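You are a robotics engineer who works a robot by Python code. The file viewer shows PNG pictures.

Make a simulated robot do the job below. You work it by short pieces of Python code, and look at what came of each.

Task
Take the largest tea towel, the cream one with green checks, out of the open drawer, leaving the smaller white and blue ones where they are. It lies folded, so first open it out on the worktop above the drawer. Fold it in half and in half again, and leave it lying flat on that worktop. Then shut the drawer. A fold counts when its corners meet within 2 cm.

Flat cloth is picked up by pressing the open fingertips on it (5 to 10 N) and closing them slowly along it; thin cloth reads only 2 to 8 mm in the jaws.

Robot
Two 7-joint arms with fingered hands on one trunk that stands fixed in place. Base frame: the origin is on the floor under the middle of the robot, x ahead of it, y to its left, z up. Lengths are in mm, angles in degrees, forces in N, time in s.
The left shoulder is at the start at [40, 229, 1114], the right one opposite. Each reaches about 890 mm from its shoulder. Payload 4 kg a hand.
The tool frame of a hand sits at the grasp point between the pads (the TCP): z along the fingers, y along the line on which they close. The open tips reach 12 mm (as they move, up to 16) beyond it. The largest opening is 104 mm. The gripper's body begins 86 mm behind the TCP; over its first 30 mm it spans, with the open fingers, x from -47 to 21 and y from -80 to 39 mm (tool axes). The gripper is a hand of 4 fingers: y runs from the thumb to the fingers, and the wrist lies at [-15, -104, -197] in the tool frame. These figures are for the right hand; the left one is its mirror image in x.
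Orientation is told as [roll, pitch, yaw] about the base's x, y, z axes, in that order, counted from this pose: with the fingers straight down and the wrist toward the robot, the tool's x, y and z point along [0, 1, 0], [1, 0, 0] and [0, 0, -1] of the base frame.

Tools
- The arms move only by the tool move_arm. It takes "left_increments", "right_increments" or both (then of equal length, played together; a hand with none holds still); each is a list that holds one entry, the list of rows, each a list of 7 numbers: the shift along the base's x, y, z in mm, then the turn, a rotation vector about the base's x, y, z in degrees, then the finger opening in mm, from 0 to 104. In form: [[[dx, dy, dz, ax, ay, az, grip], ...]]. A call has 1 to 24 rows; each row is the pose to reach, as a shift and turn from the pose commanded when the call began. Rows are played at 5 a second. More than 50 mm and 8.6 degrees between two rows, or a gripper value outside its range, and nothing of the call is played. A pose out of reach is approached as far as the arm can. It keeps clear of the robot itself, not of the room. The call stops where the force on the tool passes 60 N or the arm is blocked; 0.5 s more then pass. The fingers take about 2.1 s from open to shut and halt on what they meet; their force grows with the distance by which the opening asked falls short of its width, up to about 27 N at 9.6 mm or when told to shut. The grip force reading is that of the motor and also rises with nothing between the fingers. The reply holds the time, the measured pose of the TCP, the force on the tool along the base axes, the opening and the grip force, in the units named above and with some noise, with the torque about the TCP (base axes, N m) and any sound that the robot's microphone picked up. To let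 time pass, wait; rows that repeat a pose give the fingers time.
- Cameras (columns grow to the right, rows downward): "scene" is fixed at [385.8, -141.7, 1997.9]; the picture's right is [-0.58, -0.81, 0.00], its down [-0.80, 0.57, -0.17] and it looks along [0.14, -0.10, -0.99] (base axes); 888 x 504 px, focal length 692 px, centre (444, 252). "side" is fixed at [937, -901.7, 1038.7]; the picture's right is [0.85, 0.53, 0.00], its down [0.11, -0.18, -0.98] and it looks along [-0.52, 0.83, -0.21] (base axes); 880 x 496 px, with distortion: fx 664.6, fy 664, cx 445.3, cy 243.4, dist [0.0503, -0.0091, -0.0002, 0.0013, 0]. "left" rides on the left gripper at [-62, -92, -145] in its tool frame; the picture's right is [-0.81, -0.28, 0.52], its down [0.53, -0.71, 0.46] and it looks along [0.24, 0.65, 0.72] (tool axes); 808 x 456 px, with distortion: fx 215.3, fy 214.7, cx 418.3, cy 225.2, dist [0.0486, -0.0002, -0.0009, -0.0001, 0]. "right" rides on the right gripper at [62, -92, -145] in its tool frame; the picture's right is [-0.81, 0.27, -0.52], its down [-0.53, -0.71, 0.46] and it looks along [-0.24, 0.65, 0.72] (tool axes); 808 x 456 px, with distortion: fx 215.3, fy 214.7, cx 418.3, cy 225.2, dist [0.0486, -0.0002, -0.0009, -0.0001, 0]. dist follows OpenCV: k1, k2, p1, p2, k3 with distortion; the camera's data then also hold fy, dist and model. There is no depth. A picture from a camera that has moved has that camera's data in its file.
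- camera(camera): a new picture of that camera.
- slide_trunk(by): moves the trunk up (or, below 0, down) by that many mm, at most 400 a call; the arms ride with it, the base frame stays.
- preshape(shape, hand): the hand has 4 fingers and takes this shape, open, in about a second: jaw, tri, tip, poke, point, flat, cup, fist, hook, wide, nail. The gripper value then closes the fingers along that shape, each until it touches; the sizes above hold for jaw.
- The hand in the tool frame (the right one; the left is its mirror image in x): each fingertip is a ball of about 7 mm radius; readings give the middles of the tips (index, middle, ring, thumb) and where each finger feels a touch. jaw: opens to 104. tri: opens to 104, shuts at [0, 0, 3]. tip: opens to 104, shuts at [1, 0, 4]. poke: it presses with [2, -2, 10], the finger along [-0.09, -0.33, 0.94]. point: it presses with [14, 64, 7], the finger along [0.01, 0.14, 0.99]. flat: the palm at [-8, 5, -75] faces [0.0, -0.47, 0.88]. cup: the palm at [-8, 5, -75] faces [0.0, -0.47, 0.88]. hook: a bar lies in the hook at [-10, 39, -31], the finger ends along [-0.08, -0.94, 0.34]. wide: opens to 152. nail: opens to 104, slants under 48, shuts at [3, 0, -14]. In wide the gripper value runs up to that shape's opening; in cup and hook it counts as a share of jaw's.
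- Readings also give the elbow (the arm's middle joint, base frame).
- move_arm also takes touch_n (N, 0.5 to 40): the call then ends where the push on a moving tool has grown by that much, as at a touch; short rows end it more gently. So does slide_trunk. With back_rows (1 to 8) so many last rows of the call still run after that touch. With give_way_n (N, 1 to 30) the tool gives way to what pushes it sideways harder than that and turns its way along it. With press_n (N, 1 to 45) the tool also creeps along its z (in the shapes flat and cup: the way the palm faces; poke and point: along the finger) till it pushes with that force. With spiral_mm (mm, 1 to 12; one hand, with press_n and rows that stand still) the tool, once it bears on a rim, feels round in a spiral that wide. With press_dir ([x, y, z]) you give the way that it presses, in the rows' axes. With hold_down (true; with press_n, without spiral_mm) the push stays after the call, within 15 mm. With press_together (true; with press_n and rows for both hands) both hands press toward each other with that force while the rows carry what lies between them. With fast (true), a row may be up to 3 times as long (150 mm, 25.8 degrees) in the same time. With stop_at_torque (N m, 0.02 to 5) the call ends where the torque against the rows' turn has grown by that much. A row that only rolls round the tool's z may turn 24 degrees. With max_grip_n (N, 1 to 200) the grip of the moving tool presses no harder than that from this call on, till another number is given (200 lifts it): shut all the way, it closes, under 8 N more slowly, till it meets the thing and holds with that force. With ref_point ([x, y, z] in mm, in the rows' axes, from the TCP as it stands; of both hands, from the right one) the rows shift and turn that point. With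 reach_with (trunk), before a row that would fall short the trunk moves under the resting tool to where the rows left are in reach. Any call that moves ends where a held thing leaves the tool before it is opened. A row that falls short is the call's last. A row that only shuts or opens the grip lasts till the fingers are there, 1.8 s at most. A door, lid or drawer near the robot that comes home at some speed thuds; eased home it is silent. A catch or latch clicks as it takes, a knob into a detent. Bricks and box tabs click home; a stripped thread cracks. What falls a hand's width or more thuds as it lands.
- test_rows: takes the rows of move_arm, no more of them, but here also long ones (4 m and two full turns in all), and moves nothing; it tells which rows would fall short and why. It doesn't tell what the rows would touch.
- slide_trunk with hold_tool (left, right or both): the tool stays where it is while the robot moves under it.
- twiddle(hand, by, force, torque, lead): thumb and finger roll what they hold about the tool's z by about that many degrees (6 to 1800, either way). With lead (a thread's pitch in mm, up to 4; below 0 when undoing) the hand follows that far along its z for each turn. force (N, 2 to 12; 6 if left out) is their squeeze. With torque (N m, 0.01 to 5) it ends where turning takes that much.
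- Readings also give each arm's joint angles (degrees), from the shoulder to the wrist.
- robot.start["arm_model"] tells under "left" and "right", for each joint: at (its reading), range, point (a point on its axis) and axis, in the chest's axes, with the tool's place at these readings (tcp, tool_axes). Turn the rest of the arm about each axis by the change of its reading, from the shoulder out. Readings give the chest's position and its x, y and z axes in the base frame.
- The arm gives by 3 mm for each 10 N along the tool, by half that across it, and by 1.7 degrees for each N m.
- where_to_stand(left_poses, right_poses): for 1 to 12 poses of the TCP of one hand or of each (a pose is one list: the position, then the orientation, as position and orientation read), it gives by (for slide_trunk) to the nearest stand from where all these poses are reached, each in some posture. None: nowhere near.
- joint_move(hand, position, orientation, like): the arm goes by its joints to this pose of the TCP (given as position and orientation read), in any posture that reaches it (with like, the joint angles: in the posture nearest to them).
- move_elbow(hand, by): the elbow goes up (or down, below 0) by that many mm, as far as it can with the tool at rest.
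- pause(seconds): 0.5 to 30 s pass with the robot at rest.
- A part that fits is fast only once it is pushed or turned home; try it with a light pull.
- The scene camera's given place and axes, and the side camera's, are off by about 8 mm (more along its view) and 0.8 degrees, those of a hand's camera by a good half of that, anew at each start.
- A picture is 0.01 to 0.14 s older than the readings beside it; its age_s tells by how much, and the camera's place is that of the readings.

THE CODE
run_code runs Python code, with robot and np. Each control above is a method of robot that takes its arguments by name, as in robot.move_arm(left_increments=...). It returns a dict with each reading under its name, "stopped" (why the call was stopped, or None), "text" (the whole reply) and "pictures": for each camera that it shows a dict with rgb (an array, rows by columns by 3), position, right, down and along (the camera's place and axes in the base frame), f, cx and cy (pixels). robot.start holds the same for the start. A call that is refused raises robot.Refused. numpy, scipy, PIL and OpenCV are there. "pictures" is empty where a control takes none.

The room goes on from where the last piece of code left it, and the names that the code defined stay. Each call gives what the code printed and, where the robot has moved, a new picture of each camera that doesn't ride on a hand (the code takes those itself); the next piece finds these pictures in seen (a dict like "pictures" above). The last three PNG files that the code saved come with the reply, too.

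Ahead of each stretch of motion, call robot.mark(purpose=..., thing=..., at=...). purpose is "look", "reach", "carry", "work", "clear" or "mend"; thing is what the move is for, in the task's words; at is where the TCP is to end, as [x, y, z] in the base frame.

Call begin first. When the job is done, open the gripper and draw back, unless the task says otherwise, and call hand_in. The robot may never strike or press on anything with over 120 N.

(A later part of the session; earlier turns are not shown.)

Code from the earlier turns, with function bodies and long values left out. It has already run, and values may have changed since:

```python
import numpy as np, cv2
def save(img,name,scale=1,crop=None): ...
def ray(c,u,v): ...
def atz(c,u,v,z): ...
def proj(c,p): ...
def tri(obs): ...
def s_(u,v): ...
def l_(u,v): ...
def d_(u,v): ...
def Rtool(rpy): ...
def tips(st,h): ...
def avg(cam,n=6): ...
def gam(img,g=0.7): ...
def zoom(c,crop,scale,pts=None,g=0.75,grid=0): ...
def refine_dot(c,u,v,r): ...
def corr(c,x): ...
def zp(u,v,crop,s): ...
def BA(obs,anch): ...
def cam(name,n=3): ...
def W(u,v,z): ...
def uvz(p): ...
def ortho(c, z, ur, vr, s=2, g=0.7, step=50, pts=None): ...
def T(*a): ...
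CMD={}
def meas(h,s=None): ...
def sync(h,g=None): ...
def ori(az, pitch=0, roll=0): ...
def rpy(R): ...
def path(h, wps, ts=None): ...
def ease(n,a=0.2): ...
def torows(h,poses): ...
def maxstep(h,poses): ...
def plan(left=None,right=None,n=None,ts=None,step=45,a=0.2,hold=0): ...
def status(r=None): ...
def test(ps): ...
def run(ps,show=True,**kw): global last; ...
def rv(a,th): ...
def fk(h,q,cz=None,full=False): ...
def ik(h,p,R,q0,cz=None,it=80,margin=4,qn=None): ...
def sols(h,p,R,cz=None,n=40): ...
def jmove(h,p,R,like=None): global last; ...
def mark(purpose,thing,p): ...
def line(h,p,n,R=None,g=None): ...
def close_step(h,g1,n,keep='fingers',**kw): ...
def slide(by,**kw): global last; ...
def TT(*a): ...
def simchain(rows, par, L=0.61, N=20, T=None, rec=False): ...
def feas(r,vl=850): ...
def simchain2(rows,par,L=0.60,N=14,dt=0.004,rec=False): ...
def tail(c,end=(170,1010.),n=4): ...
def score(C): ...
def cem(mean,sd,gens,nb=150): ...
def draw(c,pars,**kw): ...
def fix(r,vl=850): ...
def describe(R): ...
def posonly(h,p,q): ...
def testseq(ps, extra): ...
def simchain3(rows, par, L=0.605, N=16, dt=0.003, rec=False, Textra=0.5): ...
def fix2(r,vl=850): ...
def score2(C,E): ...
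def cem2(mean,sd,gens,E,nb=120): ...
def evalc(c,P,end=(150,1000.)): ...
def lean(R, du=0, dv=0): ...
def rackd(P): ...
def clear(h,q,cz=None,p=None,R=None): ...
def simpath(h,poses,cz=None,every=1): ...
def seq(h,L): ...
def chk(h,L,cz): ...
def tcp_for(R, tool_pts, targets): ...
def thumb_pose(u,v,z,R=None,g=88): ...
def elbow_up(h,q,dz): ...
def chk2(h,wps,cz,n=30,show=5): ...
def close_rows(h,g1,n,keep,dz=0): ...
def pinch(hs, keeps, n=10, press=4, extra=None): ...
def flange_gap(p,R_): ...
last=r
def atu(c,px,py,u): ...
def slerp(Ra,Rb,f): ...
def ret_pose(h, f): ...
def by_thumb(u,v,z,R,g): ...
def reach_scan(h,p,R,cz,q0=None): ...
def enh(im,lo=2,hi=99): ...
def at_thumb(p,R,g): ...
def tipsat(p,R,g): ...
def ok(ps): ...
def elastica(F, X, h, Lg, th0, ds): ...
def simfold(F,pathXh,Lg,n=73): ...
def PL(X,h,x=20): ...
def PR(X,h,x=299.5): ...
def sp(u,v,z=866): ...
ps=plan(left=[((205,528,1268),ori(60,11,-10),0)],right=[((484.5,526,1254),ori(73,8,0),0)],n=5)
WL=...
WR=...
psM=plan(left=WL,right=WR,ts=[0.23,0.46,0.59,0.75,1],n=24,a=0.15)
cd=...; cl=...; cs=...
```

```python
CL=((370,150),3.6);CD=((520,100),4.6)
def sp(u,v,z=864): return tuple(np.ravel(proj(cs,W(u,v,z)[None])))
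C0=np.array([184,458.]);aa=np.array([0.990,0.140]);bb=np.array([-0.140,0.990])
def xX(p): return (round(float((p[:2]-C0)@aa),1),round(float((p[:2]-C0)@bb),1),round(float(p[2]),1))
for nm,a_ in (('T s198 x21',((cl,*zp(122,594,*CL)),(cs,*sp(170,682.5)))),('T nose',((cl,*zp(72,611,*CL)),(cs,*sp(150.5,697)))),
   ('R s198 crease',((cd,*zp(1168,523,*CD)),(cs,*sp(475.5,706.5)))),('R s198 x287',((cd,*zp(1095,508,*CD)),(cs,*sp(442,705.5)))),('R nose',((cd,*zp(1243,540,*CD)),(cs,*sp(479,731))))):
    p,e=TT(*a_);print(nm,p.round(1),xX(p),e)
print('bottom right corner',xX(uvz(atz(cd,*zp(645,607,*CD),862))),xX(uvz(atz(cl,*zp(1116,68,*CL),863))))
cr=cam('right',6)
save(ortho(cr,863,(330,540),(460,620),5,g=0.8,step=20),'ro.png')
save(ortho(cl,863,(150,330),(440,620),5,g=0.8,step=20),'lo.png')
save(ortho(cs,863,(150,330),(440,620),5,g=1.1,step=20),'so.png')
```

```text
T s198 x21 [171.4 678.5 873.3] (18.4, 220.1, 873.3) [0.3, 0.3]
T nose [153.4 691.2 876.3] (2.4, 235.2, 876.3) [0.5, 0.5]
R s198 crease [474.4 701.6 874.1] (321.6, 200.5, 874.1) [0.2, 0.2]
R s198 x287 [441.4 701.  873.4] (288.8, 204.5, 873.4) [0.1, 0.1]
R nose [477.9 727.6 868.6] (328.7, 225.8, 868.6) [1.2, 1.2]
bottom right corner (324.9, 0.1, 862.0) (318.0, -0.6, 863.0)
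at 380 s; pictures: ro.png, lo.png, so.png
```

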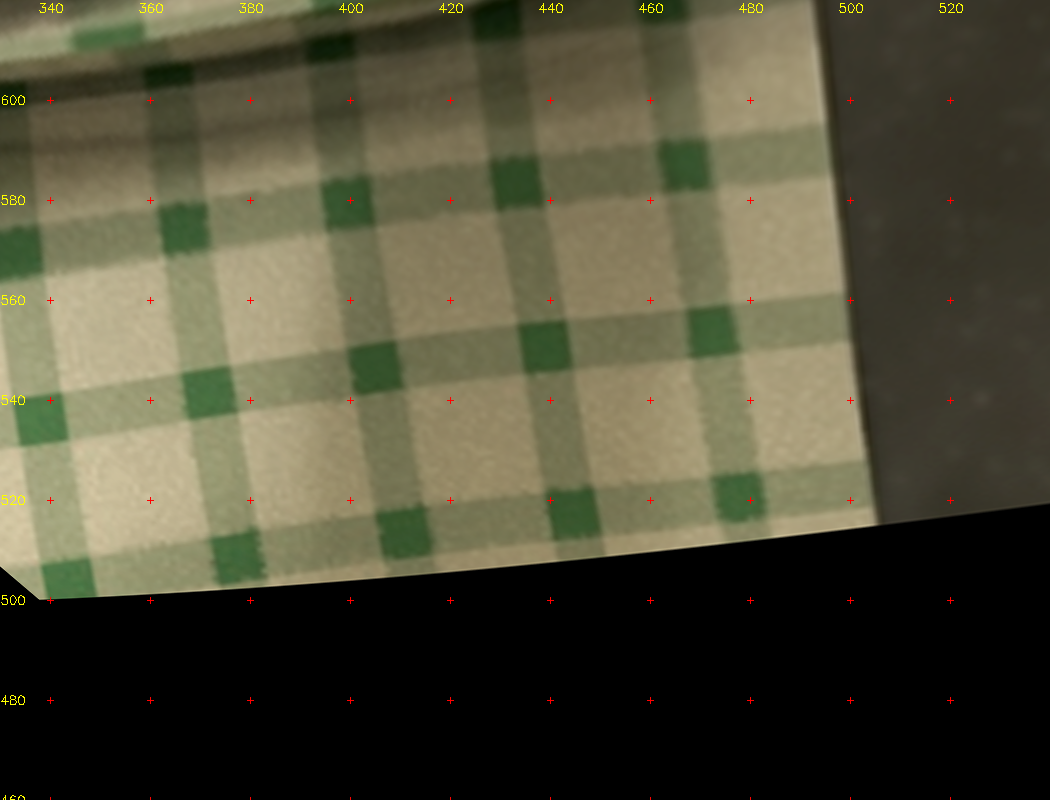

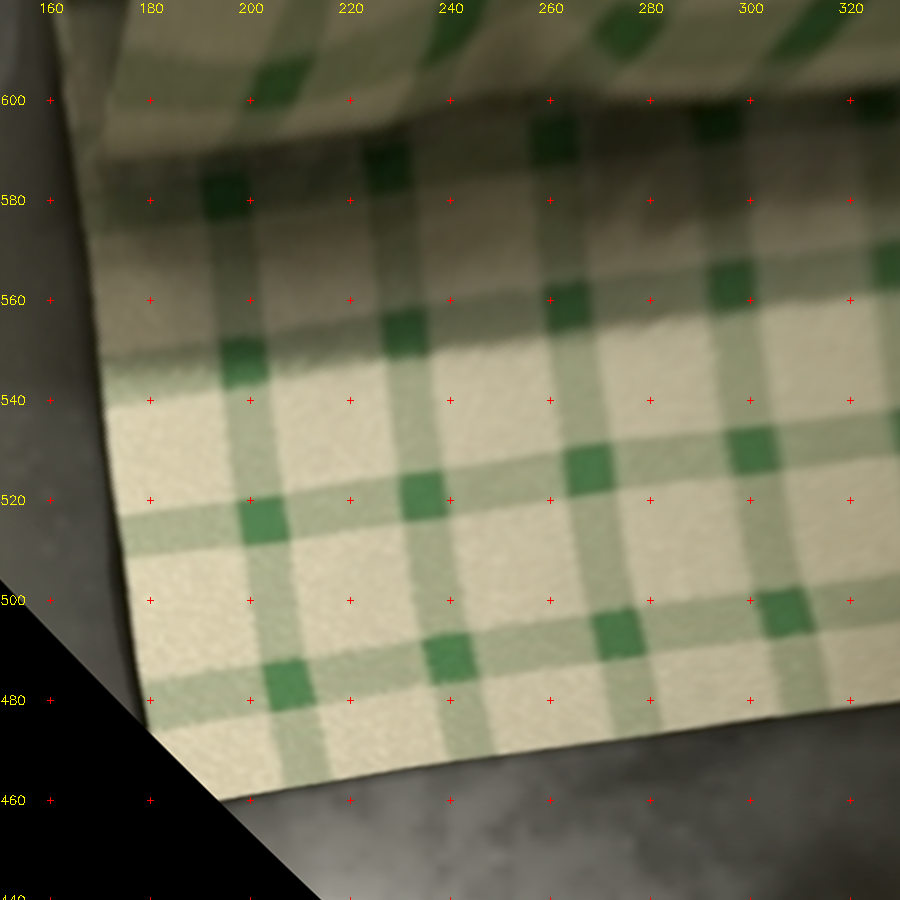

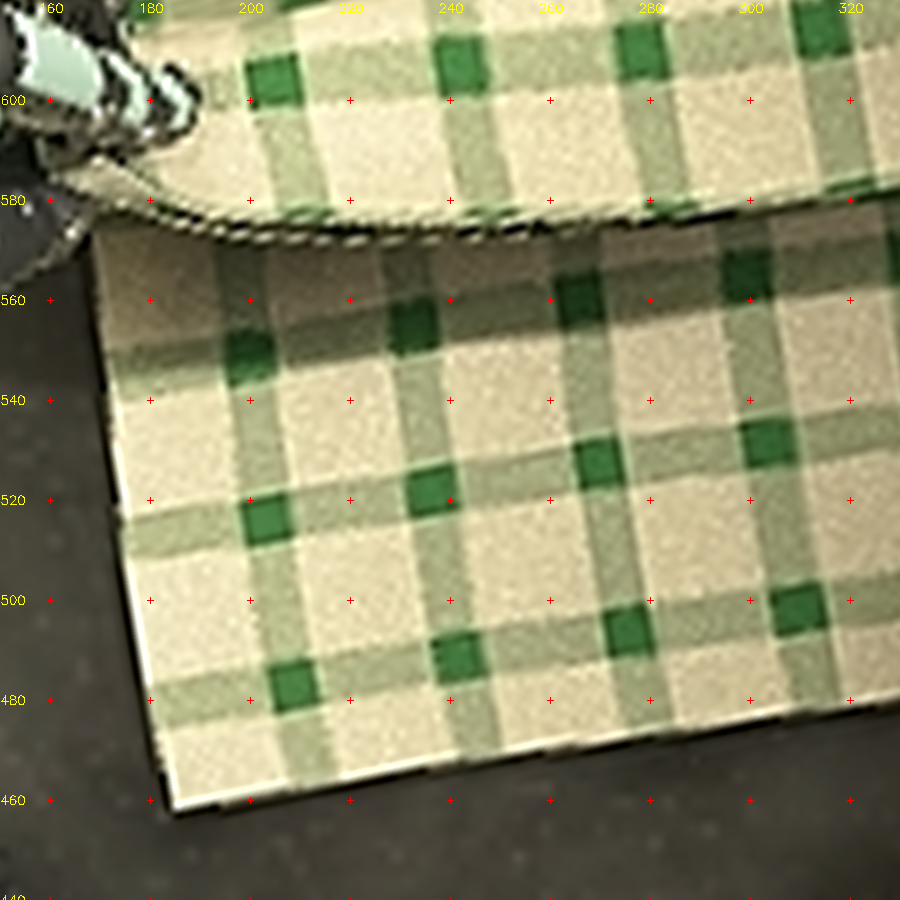

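```python
WL=[(PL(63,63,21),ori(51,42,-2),0),(PL(37,37,21),ori(48,45,-2),0),(PL(25,27,21),ori(47,46,-2),0)]
WR=[(PR(73,58,300),ori(91,14,0),0),(PR(53,34,300),ori(94,6,0),0),(PR(44,24,300),ori(95,2,0),0)]
psM=plan(left=WL,right=WR,ts=[0.48,0.82,1],n=11,a=0.25)
simpath('left',psM['left'],1244,5)
if ok(psM):
    r=run(psM);print(r['stopped'],[l for l in r['text'].split('\n') if 'reach' in l])
    print([xX(uvz(t)) for t in tips(last,'left')],[xX(uvz(t)) for t in tips(last,'right')])
    cl=cam('left',6);cr=cam('right',6);cd=cam('side',6);cs=cam('scene',6)
    save(np.vstack([enh(zoom(cl,(330,130,680,400),3,g=0.65)),enh(zoom(cr,(150,150,500,400),3,g=0.65))]),'hands.png')
    save(ortho(cs,866,(120,560),(420,760),2.5,g=0.8),'o_scene.png')
    save(enh(zoom(cd,(510,140,810,250),5,g=0.55)),'s_zoom.png')
```

```text
0 [191. 560. 963.] 0.0 [  71.   64. -106.  131.  -16.  -77.  109.] ('bulb', 111) ('h5', 107) {'elbow': 159, 'fore1': 144, 'bulb': 111, 'wrist': 180} [-226.  519. 1178.]
5 [197. 517. 918.] 0.0 [  62.   58. -111.  128.  -33.  -84.  114.] ('bulb', 113) ('h6', 59) {'elbow': 125, 'fore1': 120, 'bulb': 113, 'wrist': 206} [-200.  514. 1137.]
10 [201. 486. 888.] 0.0 [  57.   53. -114.  124.  -43.  -86.  117.] ('elbow', 107) ('h6', 26) {'elbow': 107, 'fore1': 116, 'bulb': 126, 'wrist': 229} [-184.  507. 1109.]
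right hand would fall short: row 10, 11 (row 10: joint 3 at its end (1 is at the shoulder); short by 5.0 mm and 2.0 degrees; the last pose is in reach with the trunk moved by -50.0 mm; with reach_with the robot looks for a place from which the rows are in reach)
left fingertips at the last pose, as now bent (base frame): [[489.0, 195.0, 886.0], [491.0, 214.0, 886.0], [484.0, 229.0, 887.0], [481.0, 201.0, 876.0]]
right fingertips at the last pose, as now bent (base frame): [[722.0, 63.0, 880.0], [735.0, 52.0, 880.0], [746.0, 39.0, 883.0], [717.0, 50.0, 881.0]]
at 380 s; pictures: scene, side
```

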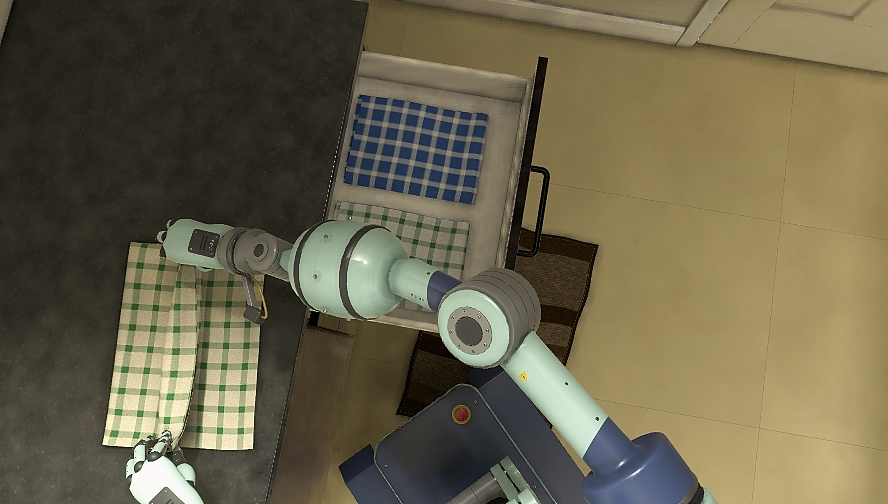

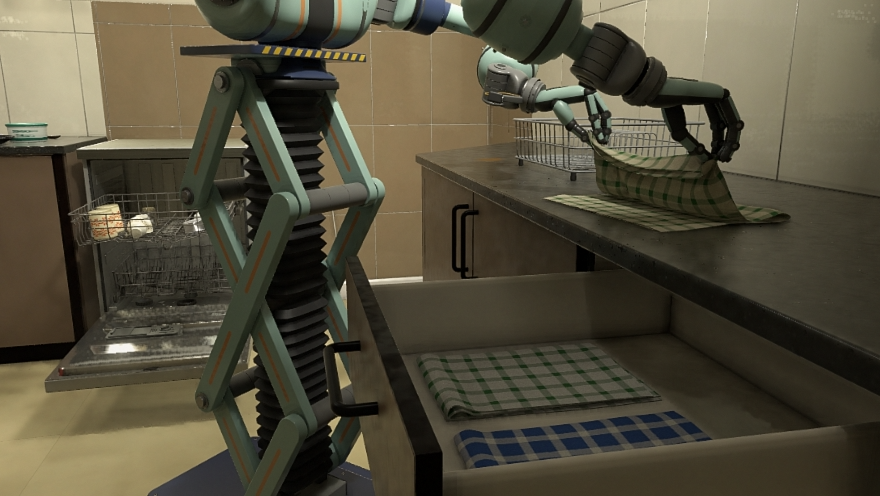

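```python
for azs in ((84,86,88),(82,84,85),(80,84,92),(86,88,90)):
  for ro in (0,-4):
    WR=[(PR(73,58,300),ori(azs[0],11,ro),0),(PR(53,34,300),ori(azs[1],4,ro),0),(PR(44,24,300),ori(azs[2],1.5,ro),0)]
    psM=plan(left=WL,right=WR,ts=[0.48,0.82,1],n=11,a=0.25)
    n_=len(psM['left']);r=robot.test_rows(**{h+'_increments':[torows(h,p)] for h,p in psM.items()});print(azs,ro,r['text'].split('\n')[0][:160])
simpath('right',psM['right'],1244,2)
```

```text
(84, 86, 88) 0 every row is in reach
(84, 86, 88) -4 every row is in reach
(82, 84, 85) 0 every row is in reach
(82, 84, 85) -4 every row is in reach
(80, 84, 92) 0 every row is in reach
(80, 84, 92) -4 right hand would fall short: row 5, 6 (row 5: joint 3, 7 at its end (1 is at the shoulder); short by 7.0 mm and 2.0 degrees; another posture of the arm reaches 
(86, 88, 90) 0 every row is in reach
(86, 88, 90) -4 every row is in reach
0 [468. 595. 956.] 0.0 [  93.   -1. -133.   50.   33.    0.   91.] ('cam', 435) ('h5', 100) {'elbow': 648, 'fore1': 613, 'bulb': 515, 'wrist': 496} [ 414.  131. 1244.]
2 [469. 586. 940.] 0.3 [  96.   -5. -143.   49.    5.    3.  127.] ('cam', 433) ('h5', 84) {'elbow': 633, 'fore1': 599, 'bulb': 506, 'wrist': 492} [ 398.  144. 1254.]
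4 [470. 574. 922.] 0.2 [  95.   -6. -143.   46.  -36.   10.  167.] ('cam', 430) ('h5', 66) {'elbow': 623, 'fore1': 591, 'bulb': 499, 'wrist': 487} [ 392.  148. 1248.]
6 [472. 561. 905.] 0.3 [  93.   -7. -142.   43.  -37.   16.  166.] ('cam', 433) ('h5', 48) {'elbow': 619, 'fore1': 588, 'bulb': 498, 'wrist': 489} [ 391.  149. 1239.]
8 [474. 549. 891.] 0.2 [  91.   -7. -141.   41.  -38.   21.  162.] ('cam', 438) ('h5', 33) {'elbow': 614, 'fore1': 586, 'bulb': 498, 'wrist': 492} [ 390.  149. 1229.]
10 [475. 544. 885.] 0.1 [  90.   -6. -140.   39.  -38.   23.  160.] ('cam', 442) ('h5', 27) {'elbow': 613, 'fore1': 586, 'bulb': 499, 'wrist': 494} [ 390.  149. 1223.]
at 380 s; pictures: scene, side
```

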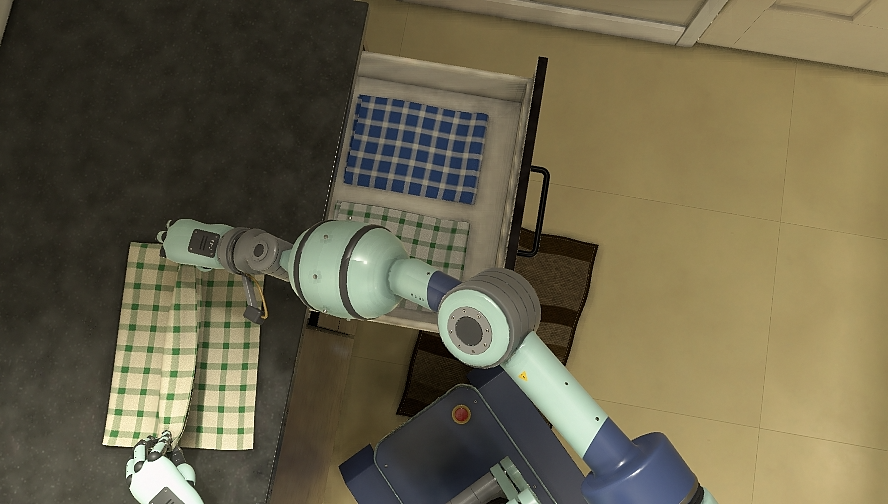

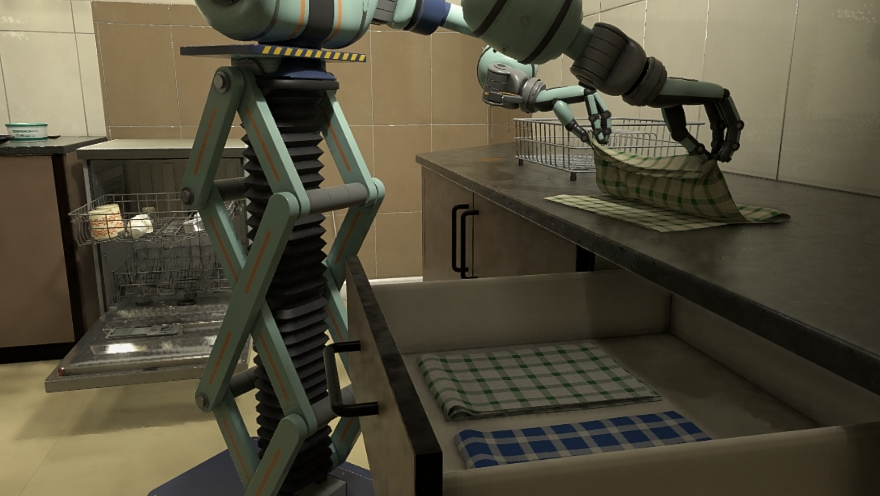

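```python
for azs,pis,ro in (((80,83,88),(12,5,1.5),(3,2,0)),((78,82,88),(14,5,1.5),(0,0,0)),((82,86,90),(12,5,1.5),(6,3,0)),((84,88,93),(14,6,1.5),(10,5,0))):
    WR=[(PR(73,58,300),ori(azs[0],pis[0],ro[0]),0),(PR(53,34,300),ori(azs[1],pis[1],ro[1]),0),(PR(44,24,300),ori(azs[2],pis[2],ro[2]),0)]
    psM=plan(left=WL,right=WR,ts=[0.48,0.82,1],n=11,a=0.25)
    r=robot.test_rows(**{h+'_increments':[torows(h,p)] for h,p in psM.items()});print(azs,ro,r['text'].split('\n')[0][:160])
    q=np.array(last['right_joint angles'],float);d=fk('right',q)[0]-meas('right')[0];o=[]
    for p,R_,g in psM['right']:
        q,e=ik('right',p+d,R_,q,1244);o.append(q.round(0).astype(int).tolist())
    print(o[1],o[4],o[7],o[-1])
```

```text
(80, 83, 88) (3, 2, 0) every row is in reach
[95, -3, -138, 50, 36, 1, 94] [94, -6, -143, 46, -30, 9, 168] [92, -6, -142, 42, -31, 18, 165] [89, -6, -139, 36, -32, 26, 157]
(78, 82, 88) (0, 0, 0) right hand would fall short: row 4, 5, 6, 7 (row 4: joint 3 at its end (1 is at the shoulder); short by 9.0 mm and 3.0 degrees; another posture of the arm reach
[94, -2, -136, 51, 35, -1, 93] [95, -5, -142, 51, 89, -7, 48] [88, -1, -124, 44, 107, -22, 9] [83, -2, -114, 36, 113, -32, -12]
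(82, 86, 90) (6, 3, 0) every row is in reach
[94, -3, -138, 49, 36, 2, 94] [93, -5, -143, 44, -10, 11, 148] [91, -6, -143, 38, -18, 21, 151] [89, -8, -143, 34, -22, 27, 149]
(84, 88, 93) (10, 5, 0) right hand would fall short: row 10, 11 (row 10: joint 3 at its end (1 is at the shoulder); short by 4.0 mm and 3.0 degrees; the last pose is in reach with the 
[94, -2, -137, 49, 35, 4, 94] [92, -4, -143, 42, 12, 14, 128] [90, -6, -143, 36, -8, 23, 141] [88, -8, -143, 31, -17, 29, 142]
at 380 s; pictures: scene, side
```

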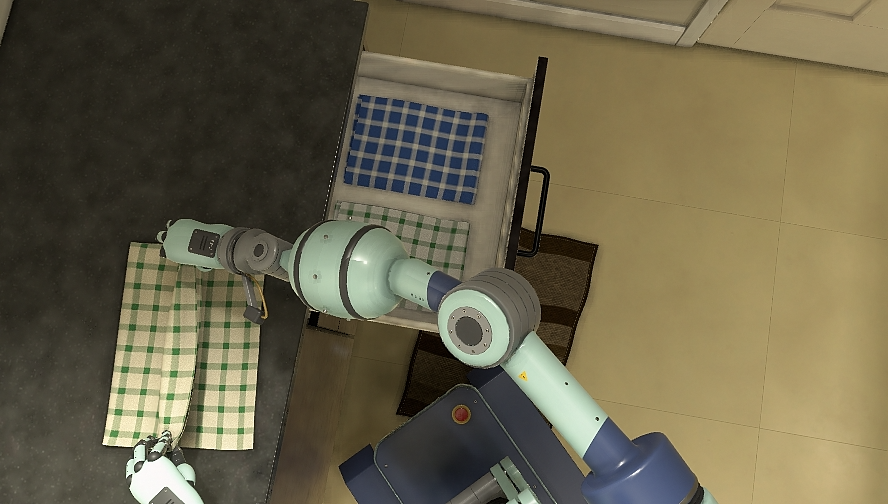

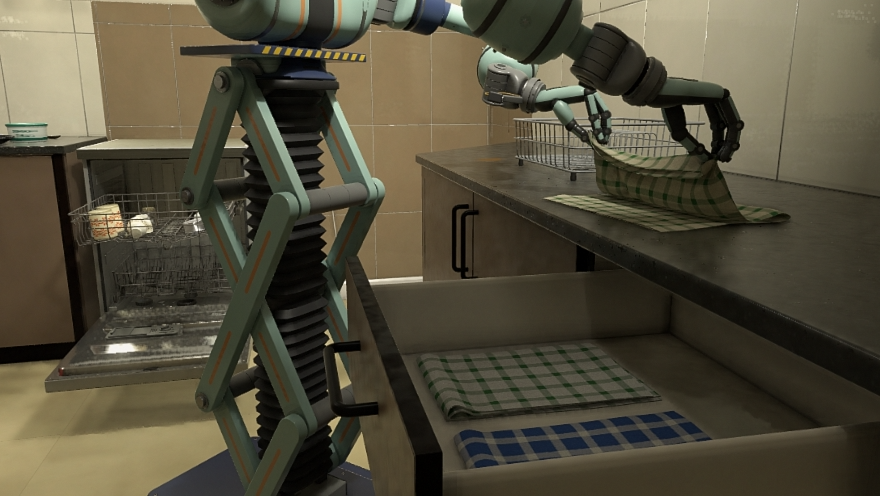

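```python
last=robot.move_elbow(hand='right',by=-80);status()
WR=[(PR(73,58,300),ori(89,14,0),0),(PR(53,34,300),ori(92,6,0),0),(PR(44,24,300),ori(94,1.5,0),0)]
psM=plan(left=WL,right=WR,ts=[0.48,0.82,1],n=11,a=0.25)
if np.linalg.norm(meas('right')[0]-CMD['right'][0])<7 and ok(psM):
    r=run(psM);print(r['stopped'],[l for l in r['text'].split('\n') if 'reach' in l])
    print([xX(uvz(t)) for t in tips(last,'left')],[xX(uvz(t)) for t in tips(last,'right')])
    cl=cam('left',6);cr=cam('right',6);cd=cam('side',6);cs=cam('scene',6)
    save(np.vstack([enh(zoom(cl,(330,130,680,400),3,g=0.65)),enh(zoom(cr,(150,150,500,400),3,g=0.65))]),'hands.png')
    save(ortho(cs,866,(120,560),(420,760),2.5,g=0.8),'o_scene.png')
    save(enh(zoom(cd,(510,140,810,250),5,g=0.55)),'s_zoom.png')
```

```text
t 382.0 chest z 1243.3
left uvz [190.2 562.1 967.1] rpy [-3.8, -35.9, 11.4] F [-0.1  0.2 -0.5] w 0.0 gf 12.5 elbow [-225.8  518.3 1182.3] q [72.6, 64.4, -107.4, 131.3, -15.8, -76.7, 109.4]
right uvz [466.9 597.  956.1] rpy [0.4, -24.8, 41.3] F [ 0.4  0.1 -0.3] w 7.8 gf 12.3 elbow [ 416.9  126.  1239.6] q [92.4, -0.3, -131.2, 50.7, -33.1, -1.3, 154.0]
right hand would fall short: row 10, 11 (row 10: the arm is stretched; short by 4.0 mm and 2.0 degrees; the last pose is in reach with the trunk moved by -50.0 mm; with reach_with the robot looks for a place from which the rows are in reach)
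left fingertips at the last pose, as now bent (base frame): [[489.0, 195.0, 886.0], [491.0, 214.0, 886.0], [484.0, 229.0, 887.0], [481.0, 201.0, 876.0]]
right fingertips at the last pose, as now bent (base frame): [[723.0, 63.0, 880.0], [735.0, 52.0, 880.0], [746.0, 38.0, 883.0], [717.0, 50.0, 882.0]]
at 382 s; pictures: scene, side
```

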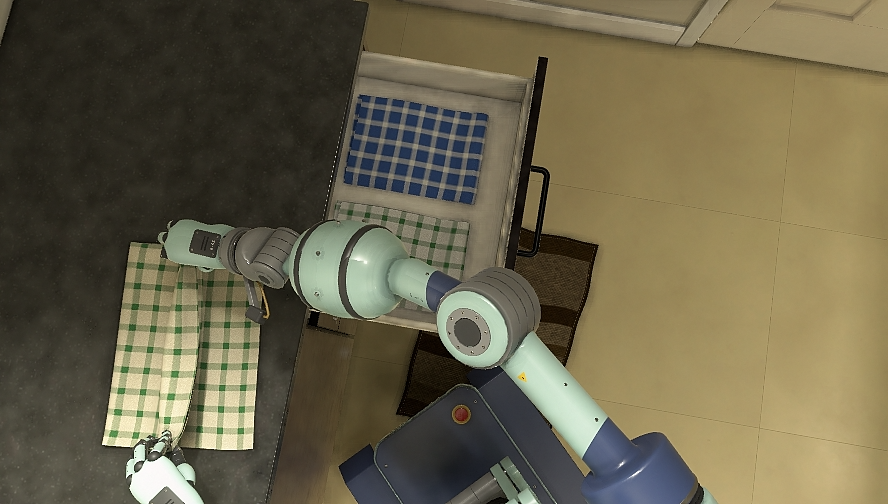

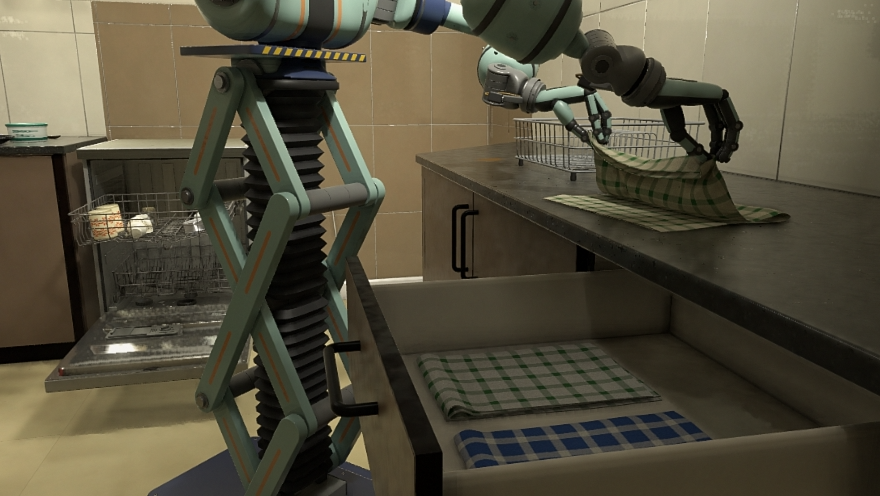

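```python
print(last['text'][:200]);print([l for l in last['text'].split('\n') if 'elbow' in l])
sync('right',0)
for azs,pis in (((86,88,90),(14,6,1.5)),((85,86,87),(14,6,1.5)),((84,84,84),(14,6,1.5)),((82,80,80),(14,6,1.5))):
    Rl=ori(azs[2],pis[2],0)
    WR=[(PR(73,58,300),ori(azs[0],pis[0],0),0),(PR(53,34,300),ori(azs[1],pis[1],0),0),(PR(44,24,300),Rl,0)]
    p_=plan(right=WR,ts=[0.48,0.82,1],n=11,a=0.25)['right']+seq('right',[(PR(44,15,300),Rl,0),(PR(35,15,300),Rl,20),(PR(26,15,300),Rl,38),(PR(26,40,300),Rl,38)])
    r=robot.test_rows(right_increments=[torows('right',p_)]);print(azs,r['text'].split('\n')[0][:200])
    q=np.array(last['right_joint angles'],float);d=fk('right',q)[0]-meas('right')[0];o=[]
    for p,R_,g in p_:
        q,e=ik('right',p+d,R_,q,1244);o.append(q.round(0).astype(int).tolist())
    print('   ',o[2],o[6],o[11],o[13])
```

```text
time_s: 382.0
left_position: [531.0, 264.8, 967.1]
left_orientation: [-3.8, -35.9, 11.4]
left_wrist_force: [0.1, 0.2, -0.5]
left_wrist_torque: [0.01, 0.0, -0.03]
left_gripper_width: 0.0
left_grasp_for
['left_elbow: [205.0, 526.9, 1182.3]', 'right_elbow: [384.6, -204.4, 1239.6]']
(86, 88, 90) every row is in reach
    [93, -2, -135, 49, -31, 4, 156] [92, -4, -139, 44, -30, 14, 157] [87, -7, -137, 33, -31, 27, 152] [90, -3, -139, 43, -31, 22, 155]
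(85, 86, 87) every row is in reach
    [93, -2, -136, 49, -31, 3, 157] [93, -5, -142, 45, -29, 13, 160] [88, -7, -142, 36, -29, 24, 157] [92, -4, -143, 45, -31, 20, 160]
(84, 84, 84) every row is in reach
    [94, -3, -137, 49, -30, 2, 157] [93, -6, -143, 46, -32, 12, 166] [89, -8, -143, 38, -34, 22, 165] [92, -4, -143, 46, -36, 19, 168]
(82, 80, 80) every row is in reach
    [94, -3, -139, 50, -28, 1, 159] [93, -6, -143, 44, -33, 12, 168] [89, -8, -143, 35, -34, 24, 168] [91, -5, -143, 43, -34, 20, 168]
at 382 s; pictures: scene, side
```

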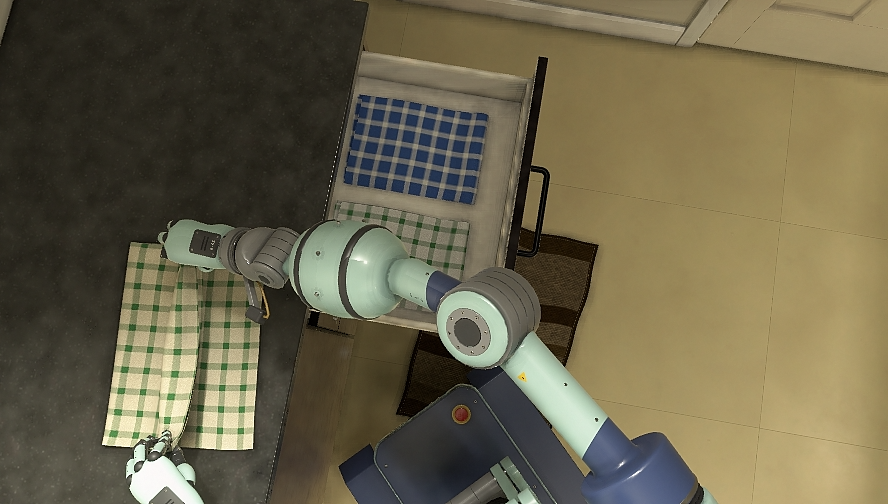

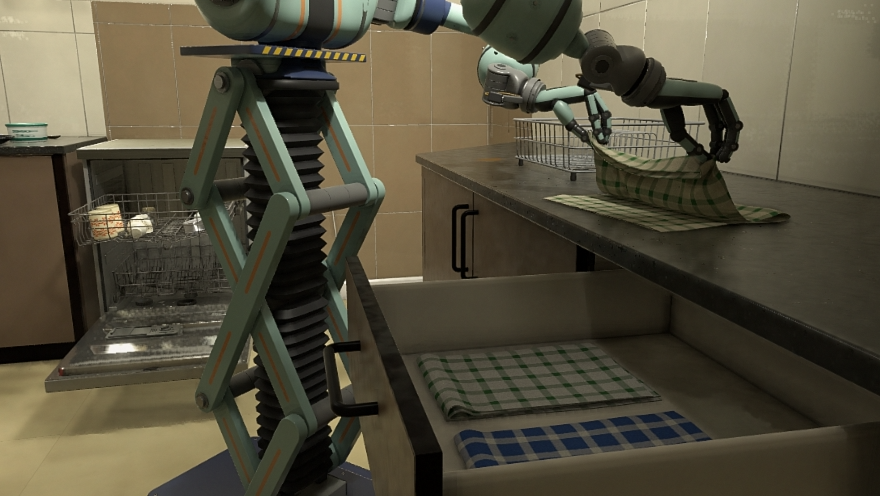

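```python
RRf=ori(88,1.5,0)
WR=[(PR(73,58,300),ori(86,14,0),0),(PR(53,34,300),ori(87,6,0),0),(PR(44,24,300),RRf,0)]
psM=plan(left=WL,right=WR,ts=[0.48,0.82,1],n=11,a=0.25)
if ok(psM):
    r=run(psM);print(r['stopped'],[l for l in r['text'].split('\n') if 'reach' in l])
    print([xX(uvz(t)) for t in tips(last,'left')],[xX(uvz(t)) for t in tips(last,'right')])
    cl=cam('left',6);cr=cam('right',6);cd=cam('side',6);cs=cam('scene',6)
    save(np.vstack([enh(zoom(cl,(330,130,680,400),3,g=0.65)),enh(zoom(cr,(150,150,500,400),3,g=0.65))]),'hands.png')
    save(ortho(cs,866,(120,560),(420,760),2.5,g=0.8),'o_scene.png')
    save(enh(zoom(cd,(510,140,810,250),5,g=0.55)),'s_zoom.png')
```

```text
t 384.7 chest z 1243.4
left uvz [200.1 484.7 887.8] rpy [-3.2, -45.7, 4.7] F [ 0.6  0.7 -0.4] w 0.0 gf 11.8 elbow [-181.6  507.3 1113.6] q [57.4, 52.7, -114.6, 124.3, -43.5, -87.4, 117.5]
right uvz [476.3 544.6 886.5] rpy [-0.1, -1.4, 42.9] F [-0.6 -0.4  0.6] w 7.8 gf 12.1 elbow [ 395.2  137.4 1201.5] q [85.7, -3.8, -125.5, 35.8, -53.1, 28.2, 165.3]
None []
[(27.9, 21.7, 887.8), (17.9, 36.1, 886.9), (3.5, 44.8, 886.4), (17.9, 19.7, 877.4)] [(297.3, 55.8, 884.0), (314.0, 51.5, 883.5), (330.1, 45.8, 886.5), (299.5, 40.8, 885.7)]
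at 385 s; pictures: scene, side, hands.png, o_scene.png, s_zoom.png
```

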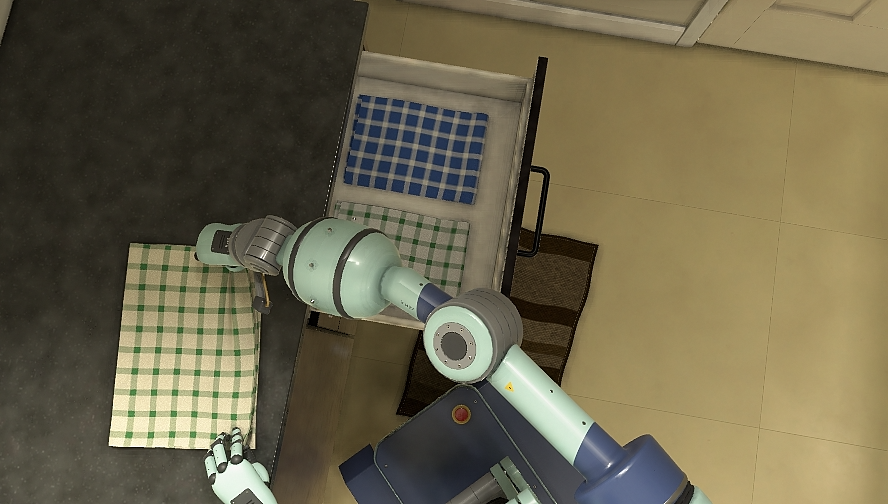

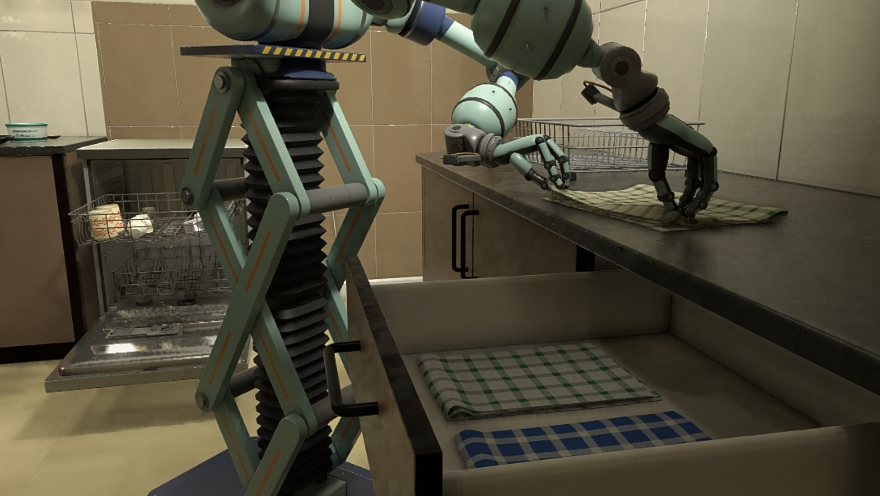

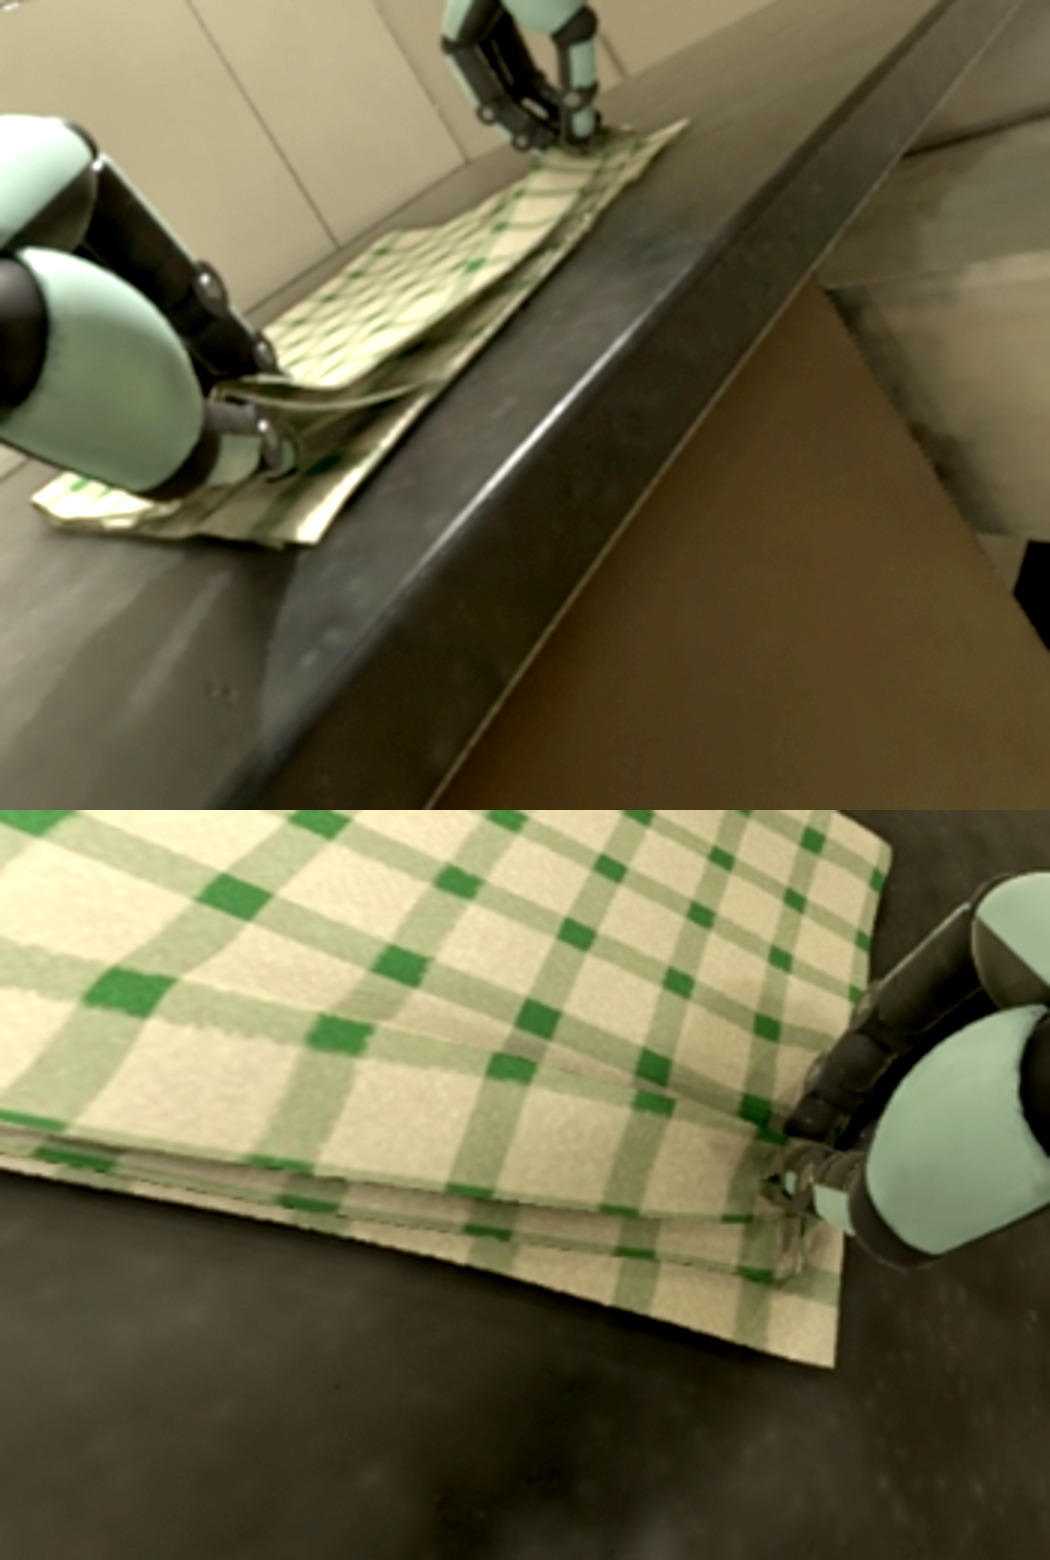

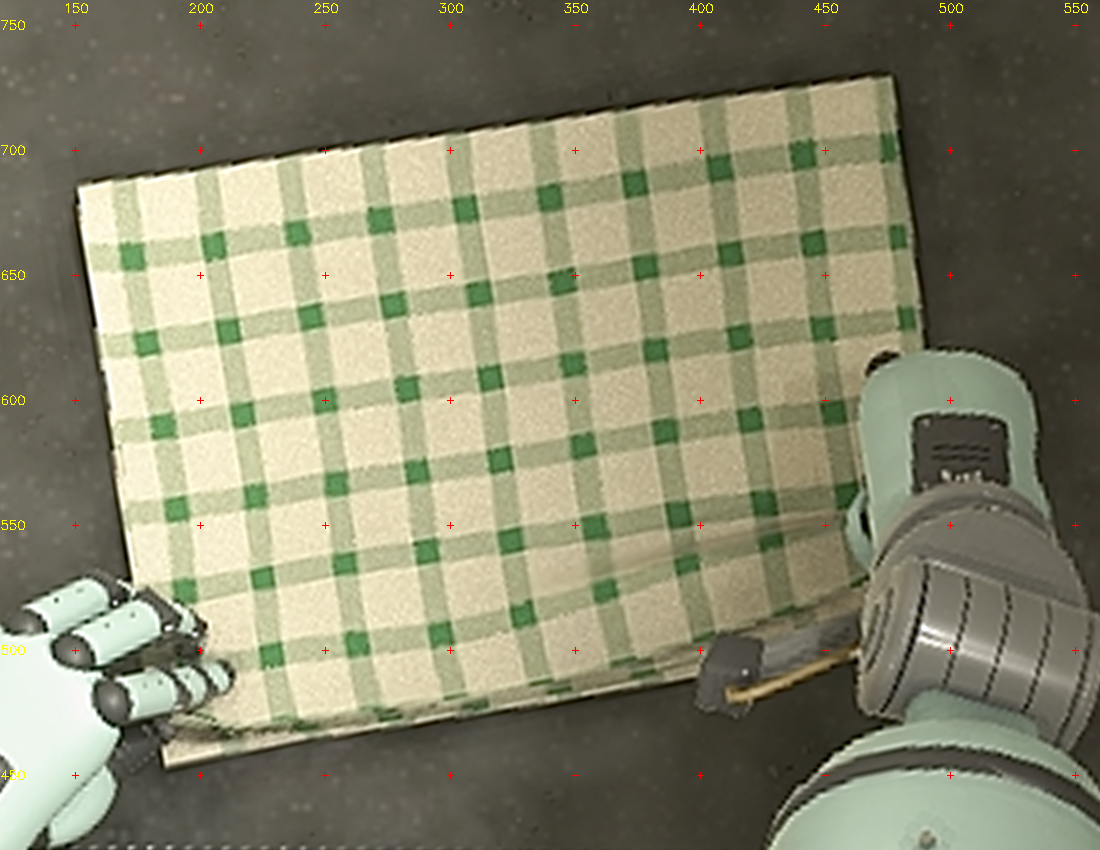

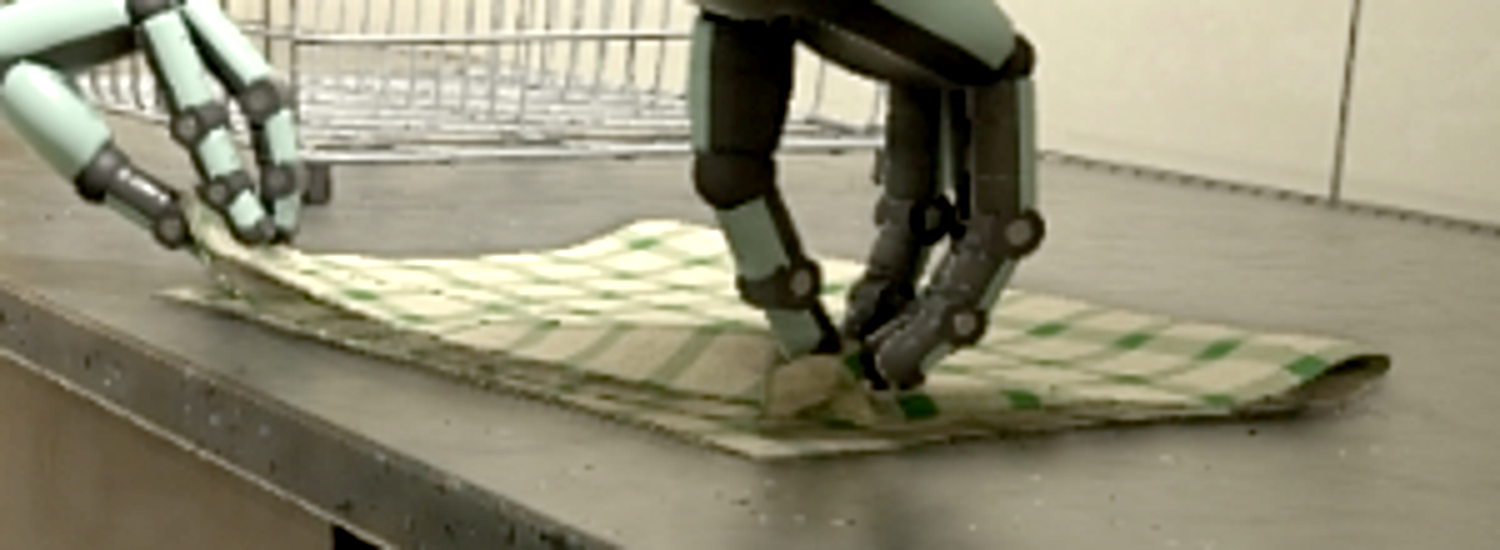

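```python
cl=cam('left',12)
save(enh(zoom(cl,(335,245,475,325),9,g=0.6)),'lz.png')
save(ortho(cl,863,(150,260),(430,560),7,g=0.7,step=20),'lo.png')
save(ortho(cr,866,(340,530),(460,640),5.5,g=0.8,step=20),'ro.png')
```

```text
at 385 s; pictures: lz.png, lo.png, ro.png
```

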